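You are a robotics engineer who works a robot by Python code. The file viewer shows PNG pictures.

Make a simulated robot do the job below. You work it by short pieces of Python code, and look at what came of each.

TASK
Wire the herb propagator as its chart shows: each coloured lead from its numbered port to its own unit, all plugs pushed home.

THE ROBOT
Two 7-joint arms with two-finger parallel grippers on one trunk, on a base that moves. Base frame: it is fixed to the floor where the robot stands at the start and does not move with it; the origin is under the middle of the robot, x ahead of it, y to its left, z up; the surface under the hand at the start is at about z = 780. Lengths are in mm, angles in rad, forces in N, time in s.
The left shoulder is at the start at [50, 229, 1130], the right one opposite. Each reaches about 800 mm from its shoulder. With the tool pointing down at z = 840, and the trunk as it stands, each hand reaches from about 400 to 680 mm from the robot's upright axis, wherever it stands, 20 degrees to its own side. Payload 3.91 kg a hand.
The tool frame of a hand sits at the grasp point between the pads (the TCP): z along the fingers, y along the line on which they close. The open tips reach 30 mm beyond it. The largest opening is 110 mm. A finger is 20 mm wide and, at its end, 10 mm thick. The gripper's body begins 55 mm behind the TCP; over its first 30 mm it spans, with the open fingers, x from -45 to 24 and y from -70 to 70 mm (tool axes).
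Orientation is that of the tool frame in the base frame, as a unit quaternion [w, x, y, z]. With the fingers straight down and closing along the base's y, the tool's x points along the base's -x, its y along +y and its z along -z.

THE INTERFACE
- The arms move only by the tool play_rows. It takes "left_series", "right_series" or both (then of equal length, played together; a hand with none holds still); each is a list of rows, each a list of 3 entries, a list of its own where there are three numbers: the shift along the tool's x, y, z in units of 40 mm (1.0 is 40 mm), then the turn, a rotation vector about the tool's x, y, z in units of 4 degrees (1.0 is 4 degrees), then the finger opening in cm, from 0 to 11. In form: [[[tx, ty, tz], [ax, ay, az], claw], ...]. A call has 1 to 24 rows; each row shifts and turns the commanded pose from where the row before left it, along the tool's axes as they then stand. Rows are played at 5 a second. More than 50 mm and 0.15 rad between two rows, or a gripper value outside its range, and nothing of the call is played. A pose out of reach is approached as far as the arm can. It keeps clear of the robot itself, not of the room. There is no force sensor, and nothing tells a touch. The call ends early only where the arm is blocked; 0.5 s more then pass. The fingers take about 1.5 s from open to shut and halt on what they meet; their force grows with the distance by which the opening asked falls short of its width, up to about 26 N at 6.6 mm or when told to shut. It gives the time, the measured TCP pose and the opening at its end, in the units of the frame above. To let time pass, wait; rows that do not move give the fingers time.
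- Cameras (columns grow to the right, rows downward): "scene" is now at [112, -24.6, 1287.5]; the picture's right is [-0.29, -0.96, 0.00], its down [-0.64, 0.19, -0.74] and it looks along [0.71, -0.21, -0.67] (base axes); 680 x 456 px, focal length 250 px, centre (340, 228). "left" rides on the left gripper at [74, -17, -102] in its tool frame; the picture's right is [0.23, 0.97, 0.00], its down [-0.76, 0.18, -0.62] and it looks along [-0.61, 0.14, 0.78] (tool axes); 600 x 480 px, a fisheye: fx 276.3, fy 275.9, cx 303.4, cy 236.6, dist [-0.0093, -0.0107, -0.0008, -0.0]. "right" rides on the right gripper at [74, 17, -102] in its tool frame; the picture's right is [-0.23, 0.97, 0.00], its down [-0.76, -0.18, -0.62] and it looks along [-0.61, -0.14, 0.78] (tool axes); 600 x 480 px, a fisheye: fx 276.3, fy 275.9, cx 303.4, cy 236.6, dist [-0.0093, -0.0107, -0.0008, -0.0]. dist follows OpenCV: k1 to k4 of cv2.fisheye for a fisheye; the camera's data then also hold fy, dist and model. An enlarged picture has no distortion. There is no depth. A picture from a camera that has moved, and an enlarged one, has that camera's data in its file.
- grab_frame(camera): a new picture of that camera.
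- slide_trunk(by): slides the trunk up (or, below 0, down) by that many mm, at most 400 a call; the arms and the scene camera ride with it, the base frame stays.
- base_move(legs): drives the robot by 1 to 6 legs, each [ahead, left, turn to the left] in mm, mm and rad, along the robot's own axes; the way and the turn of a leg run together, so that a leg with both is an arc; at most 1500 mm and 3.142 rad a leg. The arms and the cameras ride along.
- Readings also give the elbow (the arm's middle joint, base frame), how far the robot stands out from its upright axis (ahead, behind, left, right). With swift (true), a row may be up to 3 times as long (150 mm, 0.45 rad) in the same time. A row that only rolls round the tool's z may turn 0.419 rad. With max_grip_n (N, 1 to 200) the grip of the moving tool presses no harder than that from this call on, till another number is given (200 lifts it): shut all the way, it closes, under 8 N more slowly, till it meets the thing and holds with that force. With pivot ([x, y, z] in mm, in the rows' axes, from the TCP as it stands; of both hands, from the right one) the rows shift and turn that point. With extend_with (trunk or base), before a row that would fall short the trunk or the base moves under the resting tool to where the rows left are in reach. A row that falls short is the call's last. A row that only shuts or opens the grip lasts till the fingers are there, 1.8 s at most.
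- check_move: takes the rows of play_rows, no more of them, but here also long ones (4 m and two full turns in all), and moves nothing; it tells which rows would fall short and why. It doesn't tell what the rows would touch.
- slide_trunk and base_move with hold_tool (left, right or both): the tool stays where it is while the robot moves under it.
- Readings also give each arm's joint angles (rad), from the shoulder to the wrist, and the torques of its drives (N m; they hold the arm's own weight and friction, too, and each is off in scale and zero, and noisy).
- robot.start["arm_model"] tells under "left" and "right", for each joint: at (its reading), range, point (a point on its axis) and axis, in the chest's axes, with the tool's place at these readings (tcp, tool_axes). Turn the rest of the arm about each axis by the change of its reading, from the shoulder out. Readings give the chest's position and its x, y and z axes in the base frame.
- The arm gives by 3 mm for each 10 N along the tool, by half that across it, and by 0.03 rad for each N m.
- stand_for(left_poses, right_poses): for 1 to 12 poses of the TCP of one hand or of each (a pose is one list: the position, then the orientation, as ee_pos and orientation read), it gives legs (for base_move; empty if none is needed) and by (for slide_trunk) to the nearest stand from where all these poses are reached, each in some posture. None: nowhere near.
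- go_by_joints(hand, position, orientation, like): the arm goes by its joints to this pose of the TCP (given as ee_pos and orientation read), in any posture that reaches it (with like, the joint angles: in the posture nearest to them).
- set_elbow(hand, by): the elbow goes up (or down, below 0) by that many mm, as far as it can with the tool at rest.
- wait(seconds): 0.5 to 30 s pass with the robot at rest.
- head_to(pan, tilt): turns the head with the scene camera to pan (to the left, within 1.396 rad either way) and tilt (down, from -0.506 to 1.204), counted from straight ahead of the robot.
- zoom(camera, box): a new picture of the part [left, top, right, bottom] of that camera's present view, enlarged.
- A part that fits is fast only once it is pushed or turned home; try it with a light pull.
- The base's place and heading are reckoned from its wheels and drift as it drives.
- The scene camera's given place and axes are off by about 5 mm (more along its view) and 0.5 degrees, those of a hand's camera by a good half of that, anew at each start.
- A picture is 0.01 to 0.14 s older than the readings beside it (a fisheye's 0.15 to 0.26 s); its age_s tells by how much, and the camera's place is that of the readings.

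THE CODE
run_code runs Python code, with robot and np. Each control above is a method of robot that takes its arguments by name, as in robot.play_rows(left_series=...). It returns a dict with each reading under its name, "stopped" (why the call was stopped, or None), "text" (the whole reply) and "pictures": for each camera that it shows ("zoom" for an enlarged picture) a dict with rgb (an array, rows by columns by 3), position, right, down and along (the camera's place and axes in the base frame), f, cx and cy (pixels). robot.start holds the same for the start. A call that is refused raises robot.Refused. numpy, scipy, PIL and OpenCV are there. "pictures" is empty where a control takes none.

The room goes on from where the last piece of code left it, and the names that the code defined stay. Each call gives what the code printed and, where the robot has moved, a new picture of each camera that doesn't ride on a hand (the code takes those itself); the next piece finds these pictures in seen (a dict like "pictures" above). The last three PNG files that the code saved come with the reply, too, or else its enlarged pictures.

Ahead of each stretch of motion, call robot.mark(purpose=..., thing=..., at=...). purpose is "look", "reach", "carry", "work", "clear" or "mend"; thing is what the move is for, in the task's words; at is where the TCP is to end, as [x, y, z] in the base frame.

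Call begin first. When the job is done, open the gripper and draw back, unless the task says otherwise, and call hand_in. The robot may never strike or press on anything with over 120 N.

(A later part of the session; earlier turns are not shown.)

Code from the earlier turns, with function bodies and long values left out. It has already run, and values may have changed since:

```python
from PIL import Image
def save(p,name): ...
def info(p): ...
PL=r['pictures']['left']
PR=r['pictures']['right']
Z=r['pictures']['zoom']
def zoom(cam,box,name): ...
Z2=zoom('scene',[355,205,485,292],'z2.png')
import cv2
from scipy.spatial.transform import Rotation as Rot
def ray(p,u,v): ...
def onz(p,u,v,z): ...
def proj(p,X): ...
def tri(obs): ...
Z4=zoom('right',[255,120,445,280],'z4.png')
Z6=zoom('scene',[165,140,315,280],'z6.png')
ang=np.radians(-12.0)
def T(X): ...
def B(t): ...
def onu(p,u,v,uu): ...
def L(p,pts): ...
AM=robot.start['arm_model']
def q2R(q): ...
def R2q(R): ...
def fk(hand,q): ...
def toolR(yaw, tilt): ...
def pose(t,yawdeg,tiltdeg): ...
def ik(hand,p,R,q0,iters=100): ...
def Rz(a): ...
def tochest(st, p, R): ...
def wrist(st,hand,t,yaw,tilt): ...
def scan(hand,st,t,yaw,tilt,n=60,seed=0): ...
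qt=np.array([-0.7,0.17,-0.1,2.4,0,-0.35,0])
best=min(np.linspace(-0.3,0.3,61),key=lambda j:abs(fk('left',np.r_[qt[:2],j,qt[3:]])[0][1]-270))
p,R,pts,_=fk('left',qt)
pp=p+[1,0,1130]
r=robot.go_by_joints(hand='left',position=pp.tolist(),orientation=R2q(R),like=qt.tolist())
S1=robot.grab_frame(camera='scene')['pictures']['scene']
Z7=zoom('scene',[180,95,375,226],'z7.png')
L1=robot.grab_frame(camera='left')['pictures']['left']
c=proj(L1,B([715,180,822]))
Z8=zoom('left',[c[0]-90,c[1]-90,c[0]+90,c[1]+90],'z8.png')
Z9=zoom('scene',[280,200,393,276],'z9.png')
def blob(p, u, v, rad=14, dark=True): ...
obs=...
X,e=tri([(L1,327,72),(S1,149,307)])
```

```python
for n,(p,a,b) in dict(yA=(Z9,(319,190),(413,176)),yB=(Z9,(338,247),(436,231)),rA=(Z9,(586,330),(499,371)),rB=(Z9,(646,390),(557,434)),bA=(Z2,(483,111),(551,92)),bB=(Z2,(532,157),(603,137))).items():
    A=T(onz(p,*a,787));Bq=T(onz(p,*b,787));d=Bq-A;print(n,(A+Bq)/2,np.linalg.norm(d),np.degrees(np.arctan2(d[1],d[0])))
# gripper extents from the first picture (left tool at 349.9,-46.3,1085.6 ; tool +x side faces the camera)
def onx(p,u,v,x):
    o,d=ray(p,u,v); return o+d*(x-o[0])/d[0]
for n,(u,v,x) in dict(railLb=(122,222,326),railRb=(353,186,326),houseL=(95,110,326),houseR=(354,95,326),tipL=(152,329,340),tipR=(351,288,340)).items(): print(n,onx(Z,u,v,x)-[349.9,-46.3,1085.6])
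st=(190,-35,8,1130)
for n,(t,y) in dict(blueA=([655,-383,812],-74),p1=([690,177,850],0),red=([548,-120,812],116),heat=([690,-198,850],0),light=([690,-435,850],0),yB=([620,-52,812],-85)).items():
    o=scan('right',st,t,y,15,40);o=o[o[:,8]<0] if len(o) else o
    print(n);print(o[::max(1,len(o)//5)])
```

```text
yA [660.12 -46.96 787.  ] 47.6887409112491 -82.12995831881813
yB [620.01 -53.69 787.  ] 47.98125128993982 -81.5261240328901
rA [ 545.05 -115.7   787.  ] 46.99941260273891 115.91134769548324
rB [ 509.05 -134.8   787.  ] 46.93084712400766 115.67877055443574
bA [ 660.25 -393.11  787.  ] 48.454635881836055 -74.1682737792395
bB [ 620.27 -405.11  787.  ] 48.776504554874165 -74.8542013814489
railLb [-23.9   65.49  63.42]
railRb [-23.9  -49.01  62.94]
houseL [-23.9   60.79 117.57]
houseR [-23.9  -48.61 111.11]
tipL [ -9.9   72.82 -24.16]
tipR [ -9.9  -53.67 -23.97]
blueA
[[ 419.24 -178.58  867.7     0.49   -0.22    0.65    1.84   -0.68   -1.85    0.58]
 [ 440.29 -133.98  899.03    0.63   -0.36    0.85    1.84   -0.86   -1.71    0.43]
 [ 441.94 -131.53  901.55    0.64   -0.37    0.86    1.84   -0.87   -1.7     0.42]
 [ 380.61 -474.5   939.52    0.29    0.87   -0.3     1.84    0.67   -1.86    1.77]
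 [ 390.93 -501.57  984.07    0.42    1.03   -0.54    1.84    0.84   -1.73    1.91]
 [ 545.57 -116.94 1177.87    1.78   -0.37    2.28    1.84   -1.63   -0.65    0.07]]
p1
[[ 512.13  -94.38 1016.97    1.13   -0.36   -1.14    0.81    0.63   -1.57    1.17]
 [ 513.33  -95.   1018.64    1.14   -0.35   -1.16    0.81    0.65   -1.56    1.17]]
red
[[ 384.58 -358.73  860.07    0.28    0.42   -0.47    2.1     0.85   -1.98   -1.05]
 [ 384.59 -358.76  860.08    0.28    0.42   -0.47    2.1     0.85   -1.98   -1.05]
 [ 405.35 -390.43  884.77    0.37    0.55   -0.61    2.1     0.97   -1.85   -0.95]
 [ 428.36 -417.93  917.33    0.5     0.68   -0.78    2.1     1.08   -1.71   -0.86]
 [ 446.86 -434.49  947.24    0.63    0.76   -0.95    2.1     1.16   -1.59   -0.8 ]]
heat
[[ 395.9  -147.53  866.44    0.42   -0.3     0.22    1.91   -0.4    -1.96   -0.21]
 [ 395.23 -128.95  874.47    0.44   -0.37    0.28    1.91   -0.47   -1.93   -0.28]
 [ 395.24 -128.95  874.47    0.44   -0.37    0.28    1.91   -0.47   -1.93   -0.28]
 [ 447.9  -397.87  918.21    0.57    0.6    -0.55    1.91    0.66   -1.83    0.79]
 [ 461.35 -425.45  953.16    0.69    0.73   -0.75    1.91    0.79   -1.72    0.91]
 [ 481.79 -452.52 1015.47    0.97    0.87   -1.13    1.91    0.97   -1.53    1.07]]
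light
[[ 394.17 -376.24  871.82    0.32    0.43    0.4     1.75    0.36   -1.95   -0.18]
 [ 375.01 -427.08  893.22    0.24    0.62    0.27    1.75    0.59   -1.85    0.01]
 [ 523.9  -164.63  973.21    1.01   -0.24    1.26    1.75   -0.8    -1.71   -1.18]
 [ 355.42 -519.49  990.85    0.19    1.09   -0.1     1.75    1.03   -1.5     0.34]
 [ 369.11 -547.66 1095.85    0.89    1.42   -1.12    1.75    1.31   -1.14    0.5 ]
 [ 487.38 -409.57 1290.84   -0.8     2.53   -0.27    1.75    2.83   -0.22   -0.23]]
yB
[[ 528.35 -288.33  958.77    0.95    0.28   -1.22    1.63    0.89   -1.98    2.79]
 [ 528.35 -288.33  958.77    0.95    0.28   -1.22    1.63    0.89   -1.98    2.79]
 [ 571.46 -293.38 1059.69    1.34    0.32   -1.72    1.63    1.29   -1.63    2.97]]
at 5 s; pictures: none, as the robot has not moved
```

```python
def swivel(hand,p,R,phis=np.radians(np.arange(-60,151,5)),flip=-1):
    # analytic IK, phi=0 elbow down, + outward
    sg=1 if hand=='left' else -1
    s=np.array([50,229.*sg,0]);w=p-190*R[:,2];d=w-s;D=np.linalg.norm(d)
    a=np.hypot(310,20);b=np.hypot(300,20)
    if D>a+b-0.5: return []
    inner=np.arccos((a*a+b*b-D*D)/(2*a*b)); q4=np.pi-inner+np.arctan2(20,310)*-1+np.arctan2(20,300)*-1
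    q4=np.pi-inner+np.arctan2(20,310)+np.arctan2(20,300)
    n=d/D;dn=np.array([0,0,-1.]);e1=dn-n*(dn@n);e1/=np.linalg.norm(e1);e2=np.cross(n,e1)
    if e2[1]*sg<0:e2=-e2
    ca=(a*a+D*D-b*b)/(2*a*D);out=[]
    _,R0,pts0,ax0=fk(hand,[0,0,0,q4,0,0,0])
    def fr(x,y):
        x=x/np.linalg.norm(x);y=y-x*(y@x);y/=np.linalg.norm(y);return np.c_[x,y,np.cross(x,y)]
    F0=fr(pts0[5]-pts0[1],pts0[3]-pts0[1])
    sx=np.sign(ax0[1][0]);sz=np.sign(ax0[2][2]);A0=fk(hand,np.zeros(7))[3]
    for ph in phis:
        e=s+a*(ca*n+np.sqrt(1-ca*ca)*(np.cos(ph)*e1+np.sin(ph)*e2))
        Rs=fr(d,e-s)@F0.T
        y,x,z=Rot.from_matrix(Rs).as_euler('YXZ')
        Rf=Rs@Rot.from_rotvec(A0[3]*q4).as_matrix()
        Rw=Rf.T@R@np.diag([-1,1,-1.])
        z1,y1,z2=Rot.from_matrix(Rw).as_euler('ZYZ')
        wr=lambda t:(t+np.pi)%(2*np.pi)-np.pi
        qw=np.array([z1*np.sign(A0[4][2]),y1*np.sign(A0[5][1]),z2*np.sign(A0[6][2])])
        if np.sign(qw[1])!=flip: qw=np.array([wr(qw[0]+np.pi),-qw[1],wr(qw[2]+np.pi)])
        best=None
        for (yy,xx,zz) in ((y,x,z),(wr(y+np.pi),wr(np.pi-x),wr(z+np.pi))):
            q=np.r_[-yy,xx*sx,zz*sz,q4,qw];rg=np.array(AM[hand]['range'])
            m=np.minimum(q-rg[:,0],rg[:,1]-q).min()
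            if best is None or m>best[0]+0.0:best=(m,np.degrees(ph),e,q)
        out.append(best)
    return out
def sw(hand,st,t,yaw,tilt,**k):
    R=toolR(ang+np.radians(yaw),np.radians(tilt));p,Rr,Rc,c=tochest(st,B(t),R)
    return [(m,ph,T(Rc@e+c),q) for m,ph,e,q in swivel(hand,p,Rr,**k)],p,Rr
o,p,Rr=sw('right',st,[690,-198,850],0,15);q=o[20][3];print(q,fk('right',q)[0]-p,np.abs(fk('right',q)[1]-Rr).max())
jobs={'R blueA':('right',[655,-383,812],-74,15),'R p1':('right',[690,172,850],0,15),'R red':('right',[530,-130,812],116,17),'R heat':('right',[690,-203,850],0,18),'R p4':('right',[690,18,850],0,15),'R light':('right',[690,-440,850],0,12),'R yB':('right',[620,-52,812],-82,12),
 'L blueB':('left',[630,-200,812],-90,18),'L pump':('left',[690,322,850],0,18),'L yA':('left',[660,-47,812],-82,15),'L p2':('left',[690,121,850],0,15)}
for st in [(190,-35,8,1130),(190,-35,8,1180),(200,-25,8,1200),(200,-20,12,1180),(200,-20,4,1200)]:
    print(st)
    for n,(h,t,y,ti) in jobs.items():
        o=sw(h,st,t,y,ti)[0]
        o=[x for x in o if x[2][1]<365 and x[2][2]>860]
        if not o: print('  ',n,'none');continue
        b=max(o,key=lambda x:x[0]);ok=[x[1] for x in o if x[0]>0.05]
        print('  ',n,round(b[0],2),round(b[1]),b[2],b[3],(round(min(ok)),round(max(ok))) if ok else None)
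```

```text
[ 0.52  0.54 -0.48  1.91  0.59 -1.87  0.72] [ 0.08 -0.01 -0.02] 9.465975718141173e-05
(190, -35, 8, 1130)
   R blueA 0.64 100 [ 428.04 -521.14 1097.9 ] [ 1.33  1.23 -1.72  1.84  1.15 -1.37  2.14] (-40, 150)
   R p1 0.11 80 [ 537.1  -108.71 1062.57] [ 1.34 -0.29 -1.55  0.85  1.09 -1.42  1.31] (50, 115)
   R red 0.35 60 [ 425.69 -446.37  940.28] [ 0.53  0.8  -0.87  2.16  1.16 -1.59 -0.82] (35, 125)
   R heat 0.57 80 [ 481.93 -463.84 1037.92] [ 1.07  0.93 -1.28  1.94  0.97 -1.43  1.13] (-20, 125)
   R p4 0.65 95 [ 579.94 -269.48 1097.13] [ 1.47  0.25 -1.75  1.52  1.22 -1.33  1.49] (-5, 145)
   R light 0.81 95 [ 376.35 -545.62 1099.77] [ 1.04  1.4  -1.27  1.7   1.36 -1.17  0.46] (-60, 150)
   R yB 0.18 70 [ 545.38 -305.45  992.66] [ 1.08  0.35 -1.38  1.67  1.05 -1.82  2.82] (60, 145)
   L blueB 0.09 75 [ 491.53  123.11 1029.07] [ 1.21 -0.31 -1.57  0.96  1.36 -1.19 -0.45] (50, 100)
   L pump 0.26 30 [359.52 349.99 905.16] [ 0.58  0.44 -0.26  1.61  0.54 -1.75  0.13] (-35, 30)
   L yA 0.52 80 [ 496.95  255.94 1032.37] [ 1.25  0.12 -1.56  1.33  1.36 -1.22 -0.37] (0, 145)
   L p2 0.78 95 [ 470.87  360.53 1097.9 ] [ 1.47  0.47 -1.74  1.62  1.23 -1.23  1.09] (-15, 140)
(190, -35, 8, 1180)
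   R blueA 0.75 105 [ 441.6  -510.94 1136.11] [ 1.29  1.17 -1.82  1.75  1.11 -1.24  2.18] (-40, 125)
   R p1 0.08 80 [ 525.03  -99.65 1090.05] [ 1.25 -0.33 -1.6   0.74  1.06 -1.32  1.29] (55, 100)
   R red 0.45 55 [ 397.86 -434.49  960.41] [ 0.37  0.73 -0.81  2.07  1.02 -1.56 -0.94] (20, 125)
   R heat 0.64 80 [ 476.   -458.19 1064.81] [ 0.96  0.9  -1.29  1.88  0.87 -1.34  1.13] (-25, 130)
   R p4 0.64 85 [ 568.16 -268.39 1089.24] [ 1.27  0.24 -1.64  1.46  1.03 -1.36  1.44] (-5, 145)
   R light 0.88 95 [ 380.64 -539.96 1122.95] [ 0.77  1.34 -1.08  1.64  1.28 -1.1   0.46] (-60, 150)
   R yB 0.24 65 [ 525.9  -300.03 1007.72] [ 0.94  0.32 -1.35  1.58  0.9  -1.77  2.75] (45, 140)
   L blueB 0.05 70 [ 475.78  110.26 1050.48] [ 1.1  -0.35 -1.56  0.84  1.28 -1.13 -0.54] (65, 75)
   L pump 0.42 35 [343.81 356.57 949.69] [ 0.53  0.48 -0.34  1.54  0.56 -1.59  0.15] (-35, 35)
   L yA 0.49 80 [ 490.12  246.03 1059.72] [ 1.18  0.09 -1.61  1.23  1.33 -1.14 -0.42] (-5, 140)
   L p2 0.8 90 [ 465.53  354.68 1104.69] [ 1.31  0.46 -1.68  1.55  1.1  -1.21  1.06] (-15, 140)
(200, -25, 8, 1200)
   R blueA 0.77 105 [ 442.11 -504.72 1144.21] [ 1.17  1.18 -1.74  1.74  1.06 -1.21  2.17] (-40, 125)
   R p1 0.12 75 [ 535.23 -103.89 1089.53] [ 1.18 -0.28 -1.56  0.82  0.96 -1.33  1.32] (40, 115)
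   R red 0.45 55 [ 389.29 -430.59  975.63] [ 0.29  0.74 -0.78  2.06  0.97 -1.52 -0.98] (15, 125)
   R heat 0.63 75 [ 464.1  -451.49 1057.17] [ 0.78  0.89 -1.13  1.89  0.78 -1.36  1.07] (-25, 125)
   R p4 0.67 85 [ 574.19 -267.82 1098.83] [ 1.24  0.27 -1.66  1.49  0.99 -1.34  1.46] (-10, 140)
   R light 0.89 95 [ 380.73 -531.25 1132.27] [ 0.58  1.33 -0.92  1.62  1.25 -1.07  0.43] (-60, 150)
   R yB 0.25 65 [ 527.32 -299.9  1018.4 ] [ 0.9   0.35 -1.36  1.6   0.87 -1.74  2.76] (-15, 95)
   L blueB 0.01 70 [ 477.85  108.26 1063.27] [ 1.06 -0.39 -1.6   0.78  1.28 -1.09 -0.54] None
   L pump 0.45 35 [341.8  362.05 960.04] [ 0.47  0.47 -0.34  1.56  0.54 -1.55  0.17] (-35, 35)
   L yA 0.47 75 [ 491.21  247.21 1057.94] [ 1.1   0.06 -1.56  1.21  1.24 -1.15 -0.41] (-5, 140)
   L p2 0.82 90 [ 475.74  358.92 1114.4 ] [ 1.28  0.44 -1.71  1.55  1.06 -1.19  1.11] (-15, 140)
(200, -20, 12, 1180)
   R blueA 0.69 100 [ 428.75 -508.16 1119.74] [ 0.82  1.33 -1.31  1.83  1.02 -1.29  2.12] (-45, 150)
   R p1 0.27 80 [ 566.92 -115.16 1083.28] [ 1.25 -0.13 -1.59  1.02  1.02 -1.38  1.43] (15, 140)
   R red 0.35 50 [ 379.19 -419.45  945.21] [ 0.11  0.73 -0.53  2.16  0.95 -1.63 -1.01] (25, 120)
   R heat 0.53 70 [ 458.59 -449.07 1025.7 ] [ 0.57  0.96 -0.84  1.98  0.77 -1.46  1.02] (-25, 125)
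   R p4 0.73 95 [ 599.84 -266.55 1121.57] [ 1.39  0.37 -1.8   1.61  1.11 -1.28  1.57] (-10, 140)
   R light 0.82 90 [ 370.93 -525.88 1105.59] [-0.11  1.34 -0.15  1.69  1.23 -1.16  0.39] (-60, 150)
   R yB 0.2 65 [ 541.35 -304.48 1002.42] [ 0.88  0.46 -1.3   1.72  0.89 -1.79  2.8 ] (50, 85)
   L blueB -0.1 70 [ 462.86  100.12 1057.42] [ 1.09 -0.5  -1.6   0.69  1.31 -1.12 -0.6 ] None
   L pump 0.39 30 [345.63 351.93 941.78] [ 0.56  0.37 -0.37  1.53  0.49 -1.62  0.13] (-30, 30)
   L yA 0.37 75 [ 481.68  242.74 1049.32] [ 1.13 -0.03 -1.57  1.16  1.27 -1.18 -0.45] (5, 140)
   L p2 0.74 85 [ 462.07  356.38 1088.7 ] [ 1.26  0.34 -1.62  1.51  1.06 -1.27  1.04] (-10, 140)
(200, -20, 4, 1200)
   R blueA 0.76 105 [ 436.31 -498.4  1143.36] [ 1.24  1.08 -1.81  1.68  1.09 -1.2   2.14] (-35, 125)
   R p1 0.03 75 [ 516.07  -94.96 1093.25] [ 1.18 -0.38 -1.58  0.72  0.97 -1.3   1.25] None
   R red 0.5 60 [ 395.   -434.88  990.83] [ 0.46  0.75 -0.96  2.01  1.04 -1.46 -0.97] (15, 125)
   R heat 0.69 80 [ 464.57 -449.06 1076.09] [ 0.96  0.84 -1.34  1.82  0.84 -1.29  1.09] (-25, 130)
   R p4 0.6 80 [ 553.52 -265.16 1084.51] [ 1.19  0.19 -1.6   1.43  0.95 -1.37  1.38] (-5, 140)
   R light 0.95 100 [ 385.46 -526.91 1148.1 ] [ 1.07  1.26 -1.47  1.56  1.33 -1.01  0.43] (-60, 150)
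   R yB 0.28 65 [ 514.37 -295.47 1020.59] [ 0.93  0.28 -1.39  1.54  0.87 -1.72  2.71] (-15, 140)
   L blueB 0.1 70 [ 494.65  118.85 1059.12] [ 1.06 -0.3  -1.58  0.87  1.24 -1.09 -0.47] (40, 100)
   L pump 0.4 30 [344.5  351.06 945.22] [ 0.37  0.45 -0.18  1.64  0.47 -1.61  0.13] (-35, 30)
   L yA 0.55 75 [ 505.36  256.52 1055.7 ] [ 1.08  0.15 -1.54  1.29  1.21 -1.15 -0.35] (-5, 140)
   L p2 0.68 100 [ 501.1   361.5  1147.69] [ 1.41  0.5  -1.88  1.62  1.13 -1.09  1.23] (-15, 135)
at 5 s; pictures: none, as the robot has not moved
```

```python
for st in [(215,-20,7,1180),(220,-25,6,1175)]:
    print(st)
    for n,(h,t,y,ti) in jobs.items():
        o=sw(h,st,t,y,ti)[0]
        o=[x for x in o if x[2][1]<365 and x[2][2]>860]
        if not o: print('  ',n,'none');continue
        b=max(o,key=lambda x:x[0]);ok=[x[1] for x in o if x[0]>0.05]
        print('  ',n,round(b[0],2),round(b[1]),b[2],b[3],(round(min(ok)),round(max(ok))) if ok else None)
st=(215,-20,7,1180)
o,p,Rr=sw('right',st,[635,-375,930],-74,15)
for x in o[16:36:3]: print(x)
qt=[x for x in o if round(x[1])==80][0][3]
q0=np.array(r['right_joint angles'])
for s in np.linspace(0,1,9):
    q=q0+(qt-q0)*s; pp,R,pts,_=fk('right',q); print(round(s,2),pp+[0,0,1130],pts[3]+[0,0,1130],pts[5]+[0,0,1130])
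print(p,B([215,-20,0]))
# what does the camera see of the body at bench height
for u,v in ((285,18),(395,50)): print(onz(PL,u,v,100))
```

```text
(215, -20, 7, 1180)
   R blueA 0.69 100 [ 432.01 -512.14 1119.69] [ 1.05  1.23 -1.55  1.82  1.03 -1.3   2.14] (-35, 120)
   R p1 0.16 75 [ 555.31 -113.29 1074.7 ] [ 1.21 -0.25 -1.55  0.96  0.96 -1.4   1.38] (35, 120)
   R red 0.37 50 [ 383.96 -422.85  945.17] [ 0.22  0.71 -0.68  2.14  0.95 -1.62 -0.99] (25, 125)
   R heat 0.55 75 [ 470.6  -456.74 1044.59] [ 0.8   0.92 -1.12  1.96  0.81 -1.41  1.09] (-25, 125)
   R p4 0.68 90 [ 592.51 -270.11 1104.64] [ 1.33  0.28 -1.74  1.58  1.06 -1.33  1.53] (-10, 145)
   R light 0.82 90 [ 372.85 -531.91 1105.59] [ 0.35  1.33 -0.61  1.69  1.22 -1.16  0.41] (-60, 150)
   R yB 0.2 65 [ 540.31 -304.19 1003.54] [ 0.92  0.37 -1.36  1.69  0.9  -1.79  2.8 ] (50, 85)
   L blueB 0.07 70 [ 502.82  125.96 1045.67] [ 1.08 -0.33 -1.58  0.94  1.24 -1.13 -0.42] (50, 85)
   L pump 0.34 30 [350.55 355.9  928.54] [ 0.41  0.44 -0.23  1.69  0.49 -1.66  0.14] (-30, 30)
   L yA 0.51 75 [ 511.46  262.49 1043.6 ] [ 1.11  0.11 -1.55  1.34  1.22 -1.19 -0.32] (-5, 140)
   L p2 0.6 105 [ 508.7   361.58 1156.26] [ 1.52  0.44 -1.97  1.67  1.2  -1.06  1.26] (-15, 140)
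(220, -25, 6, 1175)
   R blueA 0.67 100 [ 435.68 -517.78 1117.67] [ 1.11  1.22 -1.6   1.84  1.04 -1.31  2.16] (-35, 120)
   R p1 0.12 75 [ 554.58 -113.32 1072.96] [ 1.21 -0.28 -1.56  0.93  0.97 -1.41  1.38] (40, 110)
   R red 0.36 50 [ 391.37 -427.05  941.07] [ 0.26  0.7  -0.73  2.15  0.96 -1.63 -0.96] (25, 125)
   R heat 0.54 75 [ 476.37 -460.45 1041.66] [ 0.84  0.9  -1.16  1.97  0.82 -1.42  1.11] (-20, 125)
   R p4 0.64 90 [ 594.74 -271.06 1102.22] [ 1.34  0.24 -1.74  1.57  1.07 -1.34  1.54] (-5, 145)
   R light 0.79 90 [ 374.57 -538.7  1103.11] [ 0.43  1.33 -0.69  1.72  1.22 -1.17  0.44] (-60, 150)
   R yB 0.19 65 [ 544.26 -305.21 1000.73] [ 0.94  0.34 -1.38  1.69  0.91 -1.8   2.81] (50, 85)
   L blueB 0.13 70 [ 514.73  132.51 1039.07] [ 1.09 -0.27 -1.58  1.03  1.22 -1.15 -0.37] (35, 105)
   L pump 0.32 30 [352.64 353.57 922.25] [ 0.38  0.46 -0.18  1.73  0.5  -1.69  0.14] (-30, 30)
   L yA 0.56 75 [ 518.78  267.12 1039.08] [ 1.11  0.16 -1.54  1.41  1.21 -1.2  -0.29] (-5, 140)
   L p2 0.59 105 [ 513.31  364.61 1155.15] [ 1.53  0.48 -1.97  1.72  1.19 -1.07  1.28] (-15, 140)
(np.float64(-0.29450811255928233), np.float64(20.0), array([ 399.57, -358.37,  912.95]), array([ 0.26,  0.42,  0.19,  2.07,  0.14, -2.3 ,  1.23]))
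(np.float64(-0.2266549938167839), np.float64(35.0), array([ 390.37, -416.22,  942.73]), array([ 0.23,  0.64,  0.07,  2.07,  0.46, -2.23,  1.51]))
(np.float64(-0.09999380252676815), np.float64(50.0), array([ 386.28, -465.23,  986.29]), array([ 0.23,  0.86, -0.07,  2.07,  0.72, -2.11,  1.74]))
(np.float64(0.0668435682021602), np.float64(65.0), array([ 387.57, -502.08, 1040.68]), array([ 0.29,  1.08, -0.27,  2.07,  0.92, -1.94,  1.91]))
(np.float64(0.2592506982460503), np.float64(80.0), array([ 394.17, -524.24, 1102.18]), array([ 0.55,  1.28, -0.64,  2.07,  1.08, -1.75,  2.04]))
(np.float64(0.4457121008100482), np.float64(95.0), array([ 405.62, -530.22, 1166.6 ]), array([ 1.41,  1.38, -1.62,  2.07,  1.22, -1.54,  2.13]))
(np.float64(0.22457905040777115), np.float64(110.0), array([ 421.14, -519.6 , 1229.56]), array([-0.93,  1.88,  0.6 ,  2.07,  1.34, -1.32,  2.2 ]))
0.0 [ 343.2  -434.42 1150.48] [  70.18 -517.08 1244.37] [ 342.86 -434.57 1340.48]
0.12 [ 391.57 -364.79 1140.64] [  64.38 -526.05 1219.61] [ 343.65 -451.76 1302.63]
0.25 [ 437.88 -321.49 1173.25] [  61.94 -532.73 1193.91] [ 345.61 -461.11 1263.21]
0.38 [ 484.18 -329.5  1211.06] [  62.94 -537.02 1167.85] [ 348.77 -462.2  1223.53]
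0.5 [ 525.44 -379.47 1209.95] [  67.38 -538.89 1142.01] [ 352.89 -454.97 1184.95]
0.62 [ 547.4  -435.07 1148.45] [  75.17 -538.31 1116.99] [ 357.46 -439.78 1148.72]
0.75 [ 532.07 -459.53 1043.04] [  86.14 -535.31 1093.35] [ 361.76 -417.32 1115.93]
0.88 [ 470.18 -442.01  938.48] [  99.99 -529.94 1071.6 ] [ 364.91 -388.63 1087.38]
1.0 [ 373.66 -403.6   879.98] [ 116.4  -522.29 1052.21] [ 366.   -355.03 1063.51]
[ 373.61 -403.54 -250.  ] [206.14 -64.26   0.  ]
[ 153.84 -156.77  100.  ]
[161.96 269.26 100.  ]
at 5 s; pictures: none, as the robot has not moved
```

```python
st=(218,-22,6.5,1180)
o,p,Rr=sw('right',st,[640,-375,925],-74,15)
qt=[x for x in o if round(x[1])==85][0][3];print(qt,p)
robot.mark(purpose='reach',thing='blue lead, far plug',at=B([640,-375,925]).tolist())
r=robot.slide_trunk(by=50)
c=np.array(r['chest position']);print(c,r['chest axes'])
r=robot.go_by_joints(hand='right',position=(p+c).tolist(),orientation=R2q(Rr),like=qt.tolist())
print(r['text'])
R1=robot.grab_frame(camera='right')['pictures']['right'];save(R1,'r.png')
L2=robot.grab_frame(camera='left')['pictures']['left'];save(L2,'l.png')
```

```text
[ 0.79  1.31 -0.94  2.05  1.12 -1.67  2.08] [ 379.33 -398.5  -255.  ]
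[   0.6    0.4 1178.8] [[1.0, 0.0, -0.0001], [0.0, 1.0, 0.0], [0.0001, 0.0, 1.0]]
time_s: 12.5
left_ee_pos: [354.8, 271.9, 913.7]
left_orientation: [0.626, 0.073, 0.773, 0.065]
left_opening: 109.9
left_joint angles: [-0.696, 0.169, 0.098, 2.391, 0.0, -0.342, -0.002]
left_joint torques: [-1.16, 1.77, 0.48, 7.36, -0.09, 0.74, 0.11]
left_elbow: [-132.5, 283.9, 933.3]
right_ee_pos: [380.1, -397.6, 925.3]
right_orientation: [0.102, 0.641, 0.756, -0.082]
right_opening: 109.9
right_joint angles: [0.726, 1.293, -0.869, 2.049, 1.098, -1.682, 2.075]
right_joint torques: [7.48, 5.44, 7.86, 1.21, -0.14, -0.05, -0.14]
right_elbow: [125.9, -524.5, 1113.5]
trunk travel left (down, up): [-400.0, 103.0]
robot x, y, heading: [1.6, 0.5, 0.006]
stands out: [451.0, 295.0, 342.0, 591.0]
chest position: [-0.0, -0.2, 1183.3]
chest axes: [[1.0, 0.0, 0.0], [0.0, 1.0, 0.0], [0.0, 0.0, 1.0]]
head pan, tilt: [-0.29, 0.731]
at 13 s; pictures: scene, r.png, l.png
```

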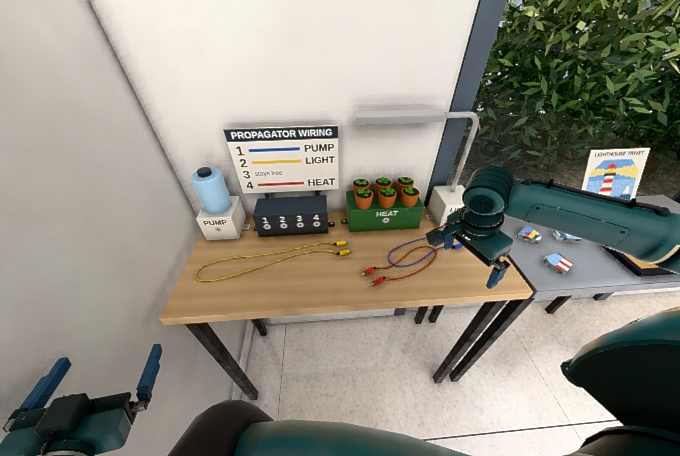

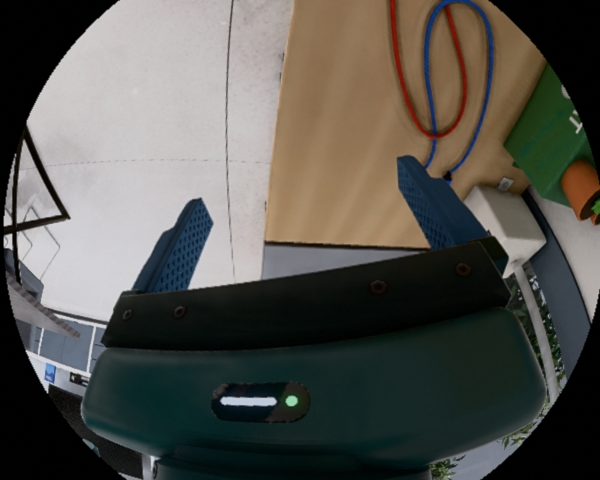

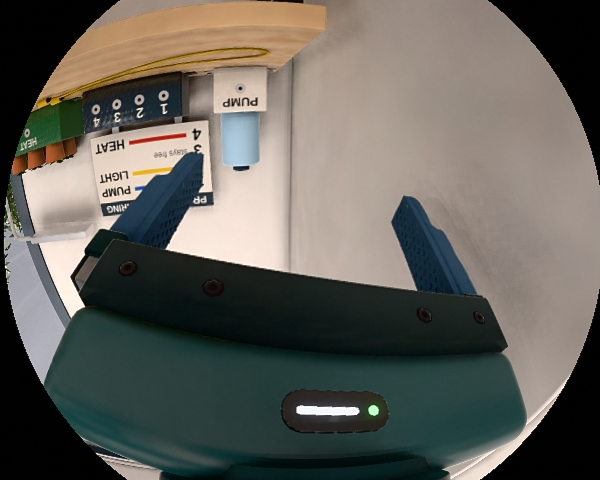

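```python
r=robot.base_move(legs=[[210,-57,-0.098]])
print(r['text'])
R2=robot.grab_frame(camera='right')['pictures']['right'];save(R2,'r.png');print(info(R2))
L3=robot.grab_frame(camera='left')['pictures']['left'];save(L3,'l.png')
S2=robot.grab_frame(camera='scene')['pictures']['scene']
print(T(np.array(r['right_ee_pos'])),T(np.array(r['left_ee_pos'])))
```

```text
time_s: 14.5
left_ee_pos: [590.8, 170.7, 913.7]
left_orientation: [0.628, 0.112, 0.769, 0.034]
left_opening: 109.9
left_joint angles: [-0.698, 0.169, 0.098, 2.391, 0.0, -0.342, -0.002]
left_joint torques: [-0.67, 2.32, 0.36, 7.09, -0.07, 0.76, 0.1]
left_elbow: [105.8, 229.8, 937.9]
right_ee_pos: [548.7, -499.7, 922.5]
right_orientation: [0.094, 0.677, 0.724, -0.089]
right_opening: 109.9
right_joint angles: [0.726, 1.29, -0.869, 2.046, 1.101, -1.684, 2.07]
right_joint torques: [6.79, 6.36, 7.58, 1.28, -0.16, -0.07, -0.13]
right_elbow: [282.3, -597.5, 1115.6]
trunk travel left (down, up): [-402.0, 101.0]
robot x, y, heading: [209.2, -64.5, -0.097]
stands out: [451.0, 295.0, 342.0, 591.0]
chest position: [209.0, -64.9, 1181.3]
chest axes: [[0.9951, -0.0986, -0.0004], [0.0986, 0.9951, 0.0001], [0.0004, -0.0001, 1.0]]
head pan, tilt: [-0.29, 0.731]
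{'position': array([ 557.9, -400.4, 1004.1]), 'right': array([ 0.99, -0.15,  0.06]), 'down': array([-0.14, -0.59,  0.8 ]), 'along': array([-0.09, -0.79, -0.6 ]), 'f': 276.3, 'cx': 303.4, 'cy': 236.6, 'fy': 275.9, 'dist': array([-0.01, -0.01, -0.  , -0.  ]), 'model': 'fisheye', 'age_s': 0.229}
[ 640.6 -374.7  922.5] [542.4 289.8 913.7]
at 14 s; pictures: scene, r.png, l.png
```

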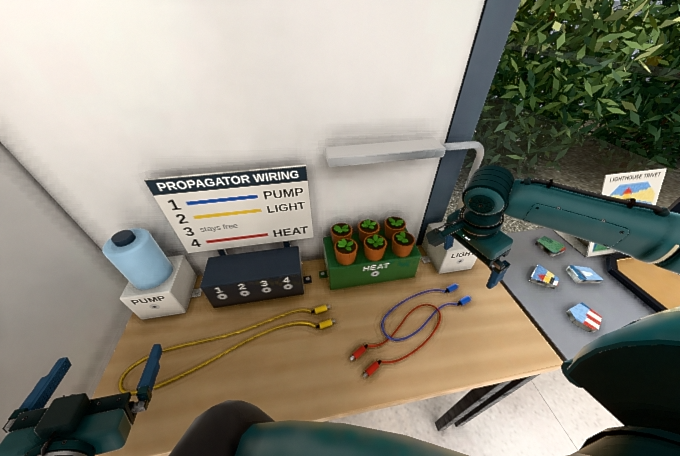

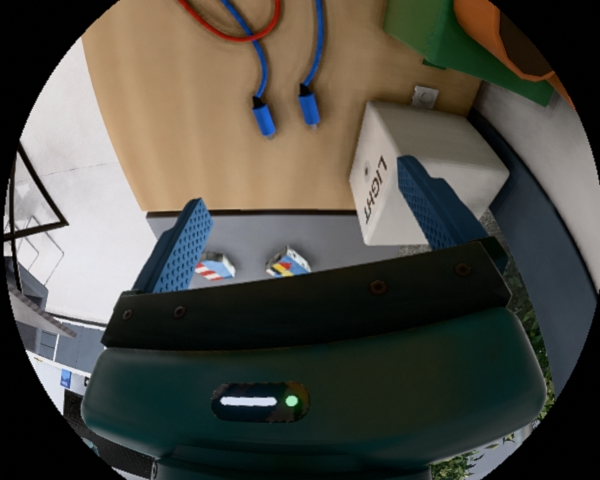

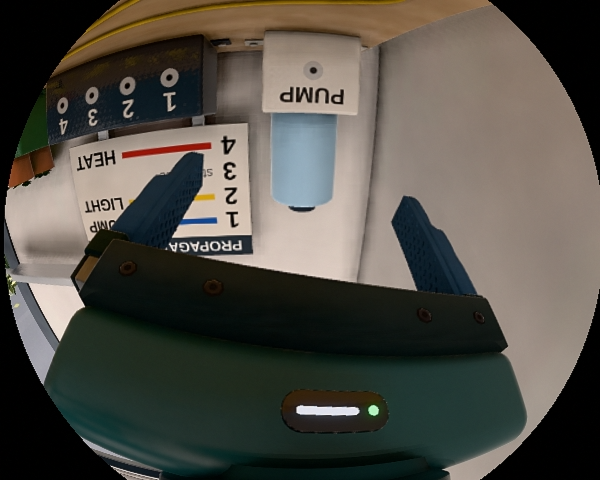

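```python
A1=zoom('right',[240,60,340,160],'a1.png');print(info(A1))
A2=zoom('scene',[395,245,508,321],'a2.png')
A3=zoom('left',[100,20,330,140],'a3.png')
A4=zoom('scene',[195,250,338,345],'x.png')
A5=zoom('scene',[105,255,218,331],'x.png')
A6=zoom('scene',[320,230,490,344],'x.png')
A7=zoom('right',[330,110,450,230],'x.png')
A8=zoom('right',[150,170,230,250],'x.png')
save(A1,'a1.png');save(A2,'a2.png');save(A3,'a3.png')
```

```text
{'position': array([ 557.9, -400.4, 1004.1]), 'right': array([ 0.99, -0.15,  0.06]), 'down': array([-0.14, -0.59,  0.8 ]), 'along': array([-0.09, -0.79, -0.6 ]), 'f': 1242.2, 'cx': 373.6, 'cy': 954.4, 'age_s': 0.229}
at 14 s; pictures: a1.png, a2.png, a3.png
```

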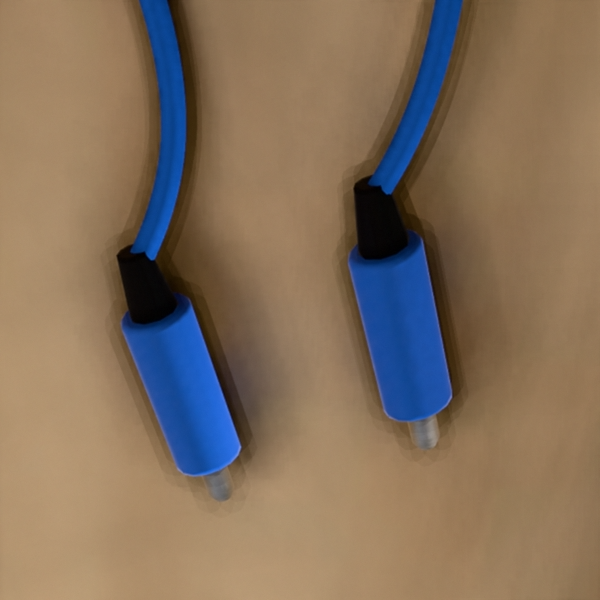

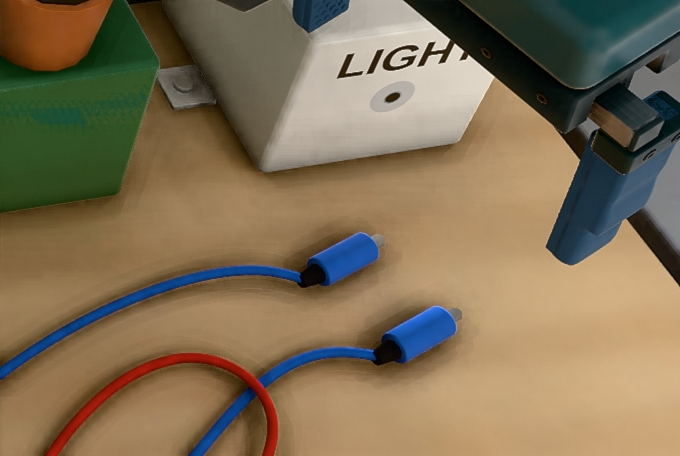

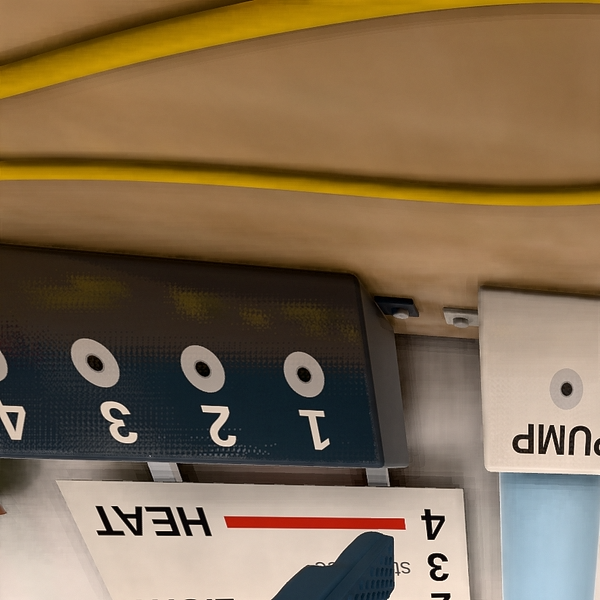

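```python
from scipy.optimize import least_squares
from scipy.spatial import ConvexHull
from scipy import ndimage as ni
def projN(p,X):
    X=np.asarray(X,float)-p['position'];c=np.c_[X@p['right'],X@p['down'],X@p['along']];fy=p.get('fy',p['f'])
    if p.get('model')=='fisheye':
        r=np.hypot(c[:,0],c[:,1]);th=np.arctan2(r,c[:,2]);k=p['dist'];td=th*(1+k[0]*th**2+k[1]*th**4+k[2]*th**6+k[3]*th**8)
        return np.c_[p['cx']+p['f']*td*c[:,0]/r,p['cy']+fy*td*c[:,1]/r]
    return np.c_[p['cx']+p['f']*c[:,0]/c[:,2],p['cy']+fy*c[:,1]/c[:,2]]
def circ(c,d,r,n=48):
    a=np.cross(d,[0,0,1.]);a/=np.linalg.norm(a);b=np.cross(d,a);t=np.linspace(0,2*np.pi,n,endpoint=False)
    return c+r*(np.cos(t)[:,None]*a+np.sin(t)[:,None]*b)
def cmask(p,col):
    g=np.asarray(p['rgb']).astype(float);R,G,Bl=g[...,0],g[...,1],g[...,2];s=R+G+Bl+1
    if col=='blue': return (Bl-R)/s>0.12
    if col=='red': return (R-G)/s>0.36
    if col=='yellow': return ((R+G)/2-Bl)/s>0.36
def outline(p,col,seed,opn=9):
    g=np.asarray(p['rgb']).astype(float)
    m=cmask(p,col)&(g.max(2)>45)
    m=cv2.morphologyEx(m.astype(np.uint8),cv2.MORPH_OPEN,cv2.getStructuringElement(cv2.MORPH_ELLIPSE,(opn,opn)))
    lab,n=ni.label(m);m=(lab==lab[int(seed[1]),int(seed[0])]).astype(np.uint8)
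    c=max(cv2.findContours(m,cv2.RETR_EXTERNAL,cv2.CHAIN_APPROX_NONE)[0],key=len)[:,0,:]
    dark=cv2.dilate((g.max(2)<35).astype(np.uint8),np.ones((9,9),np.uint8))
    return c[dark[c[:,1],c[:,0]]==0].astype(float)
def sdist(p,pts,c,d,r,L):
    P=projN(p,np.vstack([circ(c+d*L/2,d,r),circ(c-d*L/2,d,r)]));h=ConvexHull(P)
    return (pts@h.equations[:,:2].T+h.equations[:,2]).max(1)+0.5
def hd(h,e=0): return np.array([np.cos(h)*np.cos(e),np.sin(h)*np.cos(e),np.sin(e)])
def draw(p,c,d,r,L,name,pts=None,extra=()):
    im=np.asarray(p['rgb']).astype(np.uint8).copy()
    for cc,rr in [(c+d*L/2,r),(c-d*L/2,r),(c+d*(L/2+7),2.7)]+list(extra):
        cv2.polylines(im,[(projN(p,circ(cc,d,rr))*16).astype(np.int32)],True,(0,255,0),1,cv2.LINE_AA,4)
    if pts is not None:
        for u,v in pts[::3]: im[int(v),int(u)]=(255,0,255)
    Image.fromarray(im).save(name)
oa=outline(A1,'blue',(402,340));ob=outline(A1,'blue',(185,390))
for n,o,sd in (('A',oa,(402,330)),('B',ob,(182,385))):
    c0=onz(A1,*sd,787)
    f=lambda x:sdist(A1,o,np.array([x[0],x[1],787]),hd(x[2]),x[3],x[4])
    s=least_squares(f,[c0[0],c0[1],np.radians(-86),7,28],loss='soft_l1',f_scale=1)
    print(n,T(np.r_[s.x[:2],787]),np.degrees(s.x[2]-ang),s.x[3:],np.median(np.abs(s.fun)))
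    if n=='A': xa=s.x;draw(A1,np.r_[s.x[:2],787],hd(s.x[2]),s.x[3],s.x[4],'f1.png',o)
o2=outline(A2,'blue',(348,258));c0=onz(A2,348,258,787)
s=least_squares(lambda x:sdist(A2,o2,np.array([x[0],x[1],787]),hd(x[2]),x[3],x[4]),[c0[0],c0[1],np.radians(-86),7,28],loss='soft_l1');print('scene A',T(np.r_[s.x[:2],787]),np.degrees(s.x[2]-ang),s.x[3:])
save(A7,'a7.png');save(A8,'a8.png')
```

```text
A [ 652.4 -382.2  787. ] -73.44753484853189 [ 6.42 26.8 ] 0.28604107907665366
B [ 613.79 -393.69  787.  ] -73.54237213774337 [ 6.39 26.94] 0.27596872540499007
scene A [ 655.74 -388.85  787.  ] -73.04515302284553 [ 6.66 25.21]
at 14 s; pictures: f1.png, a7.png, a8.png
```

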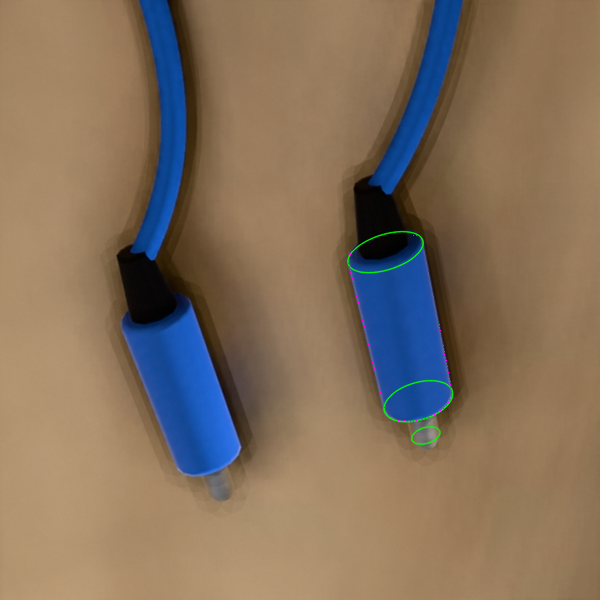

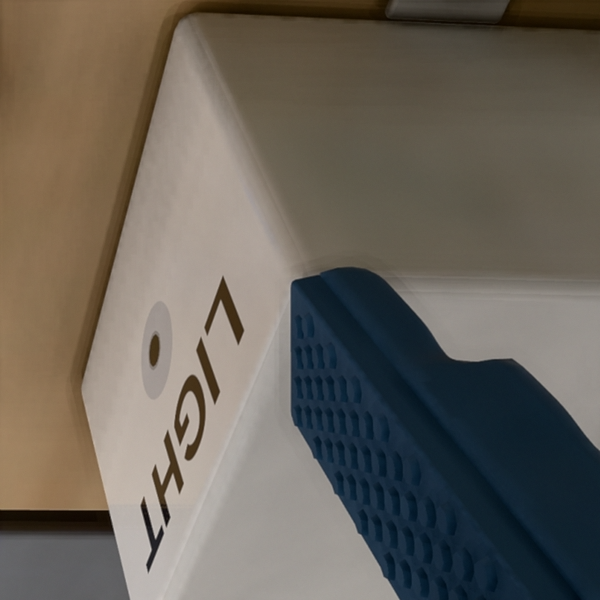

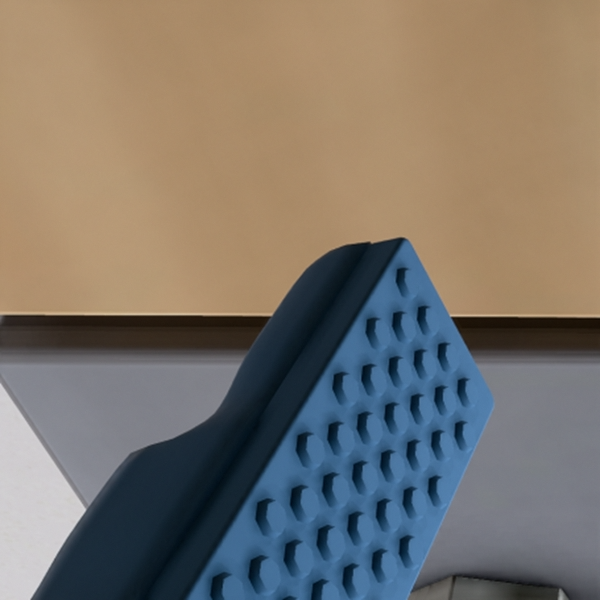

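```python
def pose_of(r,h): return np.array(r[h+'_ee_pos'],float),q2R(r[h+'_orientation'])
def intool(p,P,R):
    q=dict(p);q['position']=R.T@(p['position']-P)
    for k in ('right','down','along'): q[k]=R.T@p[k]
    return q
P,R=pose_of(r,'right');print(info(intool(A7,P,R)))
padR=[(A7,292,281,(10,55,30)),(A7,293,421,(-10,55,30)),(A8,404,238,(10,-55,30)),(A8,495,405,(-10,-55,30))]
for p,u,v,X in padR:
    t=intool(p,P,R);o,d=ray(t,u,v);print(X,o+d*(30-o[2])/d[2],o+d*(X[1]-o[1])/d[1],proj(t,X))
A9=zoom('left',[150,125,230,205],'a9.png');A10=zoom('left',[370,170,450,250],'a10.png');save(A4,'a4.png')
```

```text
{'position': array([  74.2 ,   15.68, -104.17]), 'right': array([-0.23,  0.97, -0.  ]), 'down': array([-0.76, -0.18, -0.62]), 'along': array([-0.61, -0.14,  0.78]), 'f': 1092.6, 'cx': -105.7, 'cy': 618.0, 'age_s': 0.229}
(10, 55, 30) [11.68 52.71 30.  ] [ 7.81 55.   38.3 ] [310.58 289.67]
(-10, 55, 30) [-8.57 52.71 30.  ] [-13.69  55.    38.3 ] [310.08 426.74]
(10, -55, 30) [ 12.44 -60.23  30.  ] [ 16.7  -55.    20.76] [467.11 249.09]
(-10, -55, 30) [ -7.29 -60.24  30.  ] [ -1.67 -55.    20.74] [554.32 416.62]
at 14 s; pictures: a9.png, a10.png, a4.png
```

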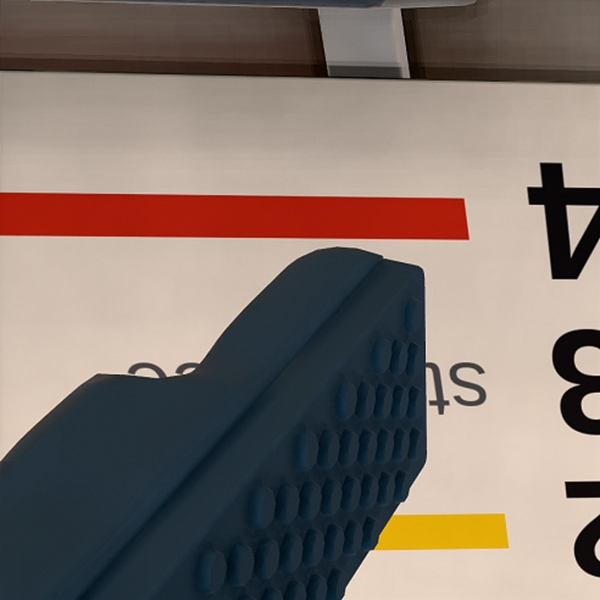

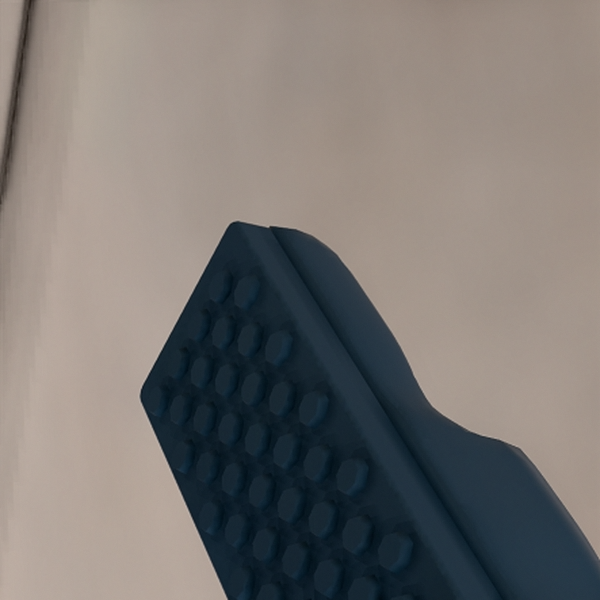

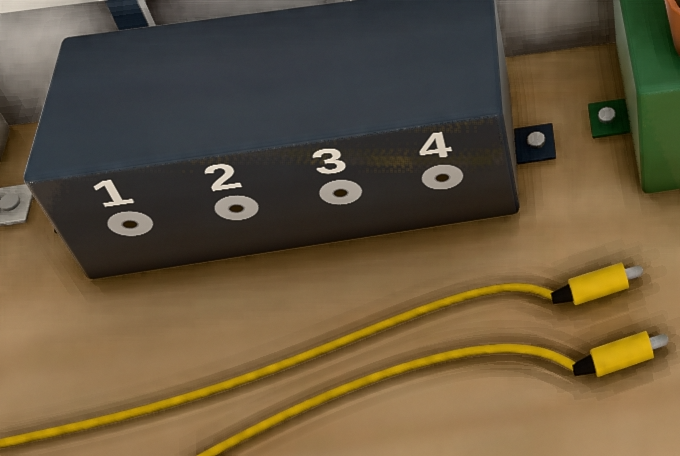

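```python
print(info(intool(R1,np.array([380.1,-397.6,925.3]),q2R([0.102,0.641,0.756,-0.082]))))
print(info(intool(PR,*pose_of(robot.start,'right'))))
print(info(intool(PL,*pose_of(robot.start,'left'))))
print(info(intool(L1,np.array([354.8,271.5,863.9]),q2R([0.625,0.073,0.774,0.065]))))
print(info(intool(L2,np.array([354.8,271.9,913.7]),q2R([0.626,0.073,0.773,0.065]))))
print(info(intool(L3,*pose_of(r,'left'))))
print(r['right_ee_pos'],r['right_orientation'])
def fkw(r,h):
    p,R,_,_=fk(h,r[h+'_joint angles']);C=np.array(r['chest axes']).T;return C@p+r['chest position'],C@R
print(fkw(r,'right')[0],fkw(r,'left')[0],r['left_ee_pos'])
print(r['chest axes'])
print([robot.grab_frame(camera='right')['pictures']['right']['position'] for i in range(3)])
print(info(S2))
```

```text
{'position': array([  73.08,   14.72, -102.58]), 'right': array([-0.23,  0.97,  0.  ]), 'down': array([-0.76, -0.18, -0.62]), 'along': array([-0.61, -0.14,  0.78]), 'f': 276.3, 'cx': 303.4, 'cy': 236.6, 'fy': 275.9, 'dist': array([-0.01, -0.01, -0.  , -0.  ]), 'model': 'fisheye', 'age_s': 0.229}
{'position': array([  76.2,   17.4, -103.5]), 'right': array([-0.23,  0.97,  0.  ]), 'down': array([-0.76, -0.18, -0.62]), 'along': array([-0.61, -0.14,  0.78]), 'f': 276.3, 'cx': 303.4, 'cy': 236.6, 'fy': 275.9, 'dist': array([-0.01, -0.01, -0.  , -0.  ]), 'model': 'fisheye', 'age_s': 0.242}
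{'position': array([  74.21,  -15.1 , -103.05]), 'right': array([ 0.23,  0.97, -0.  ]), 'down': array([-0.76,  0.18, -0.63]), 'along': array([-0.61,  0.14,  0.78]), 'f': 276.3, 'cx': 303.4, 'cy': 236.6, 'fy': 275.9, 'dist': array([-0.01, -0.01, -0.  , -0.  ]), 'model': 'fisheye', 'age_s': 0.23}
{'position': array([  73.09,  -16.16, -102.4 ]), 'right': array([0.22, 0.97, 0.  ]), 'down': array([-0.76,  0.18, -0.62]), 'along': array([-0.61,  0.14,  0.78]), 'f': 276.3, 'cx': 303.4, 'cy': 236.6, 'fy': 275.9, 'dist': array([-0.01, -0.01, -0.  , -0.  ]), 'model': 'fisheye', 'age_s': 0.236}
{'position': array([  72.74,  -16.31, -103.44]), 'right': array([0.23, 0.97, 0.  ]), 'down': array([-0.76,  0.18, -0.62]), 'along': array([-0.61,  0.14,  0.78]), 'f': 276.3, 'cx': 303.4, 'cy': 236.6, 'fy': 275.9, 'dist': array([-0.01, -0.01, -0.  , -0.  ]), 'model': 'fisheye', 'age_s': 0.249}
{'position': array([  73.41,  -16.87, -104.29]), 'right': array([ 0.23,  0.97, -0.  ]), 'down': array([-0.76,  0.18, -0.62]), 'along': array([-0.61,  0.14,  0.78]), 'f': 276.3, 'cx': 303.4, 'cy': 236.6, 'fy': 275.9, 'dist': array([-0.01, -0.01, -0.  , -0.  ]), 'model': 'fisheye', 'age_s': 0.249}
[548.7, -499.7, 922.5] [0.094, 0.677, 0.724, -0.089]
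[ 548.39 -498.03  922.48] [588.6  169.97 912.67] [590.8, 170.7, 913.7]
[[0.9951, -0.0986, -0.0004], [0.0986, 0.9951, 0.0001], [0.0004, -0.0001, 1.0]]
[array([ 557.9, -400.4, 1004.1]), array([ 557.9, -400.4, 1004.1]), array([ 557.9, -400.4, 1004.1])]
{'position': array([ 318.7, -100.7, 1339.7]), 'right': array([-0.38, -0.93,  0.  ]), 'down': array([-0.62,  0.25, -0.74]), 'along': array([ 0.69, -0.28, -0.67]), 'f': 249.7, 'cx': 340.0, 'cy': 228.0, 'age_s': 0.039}
at 14 s; pictures: none, as the robot has not moved
```

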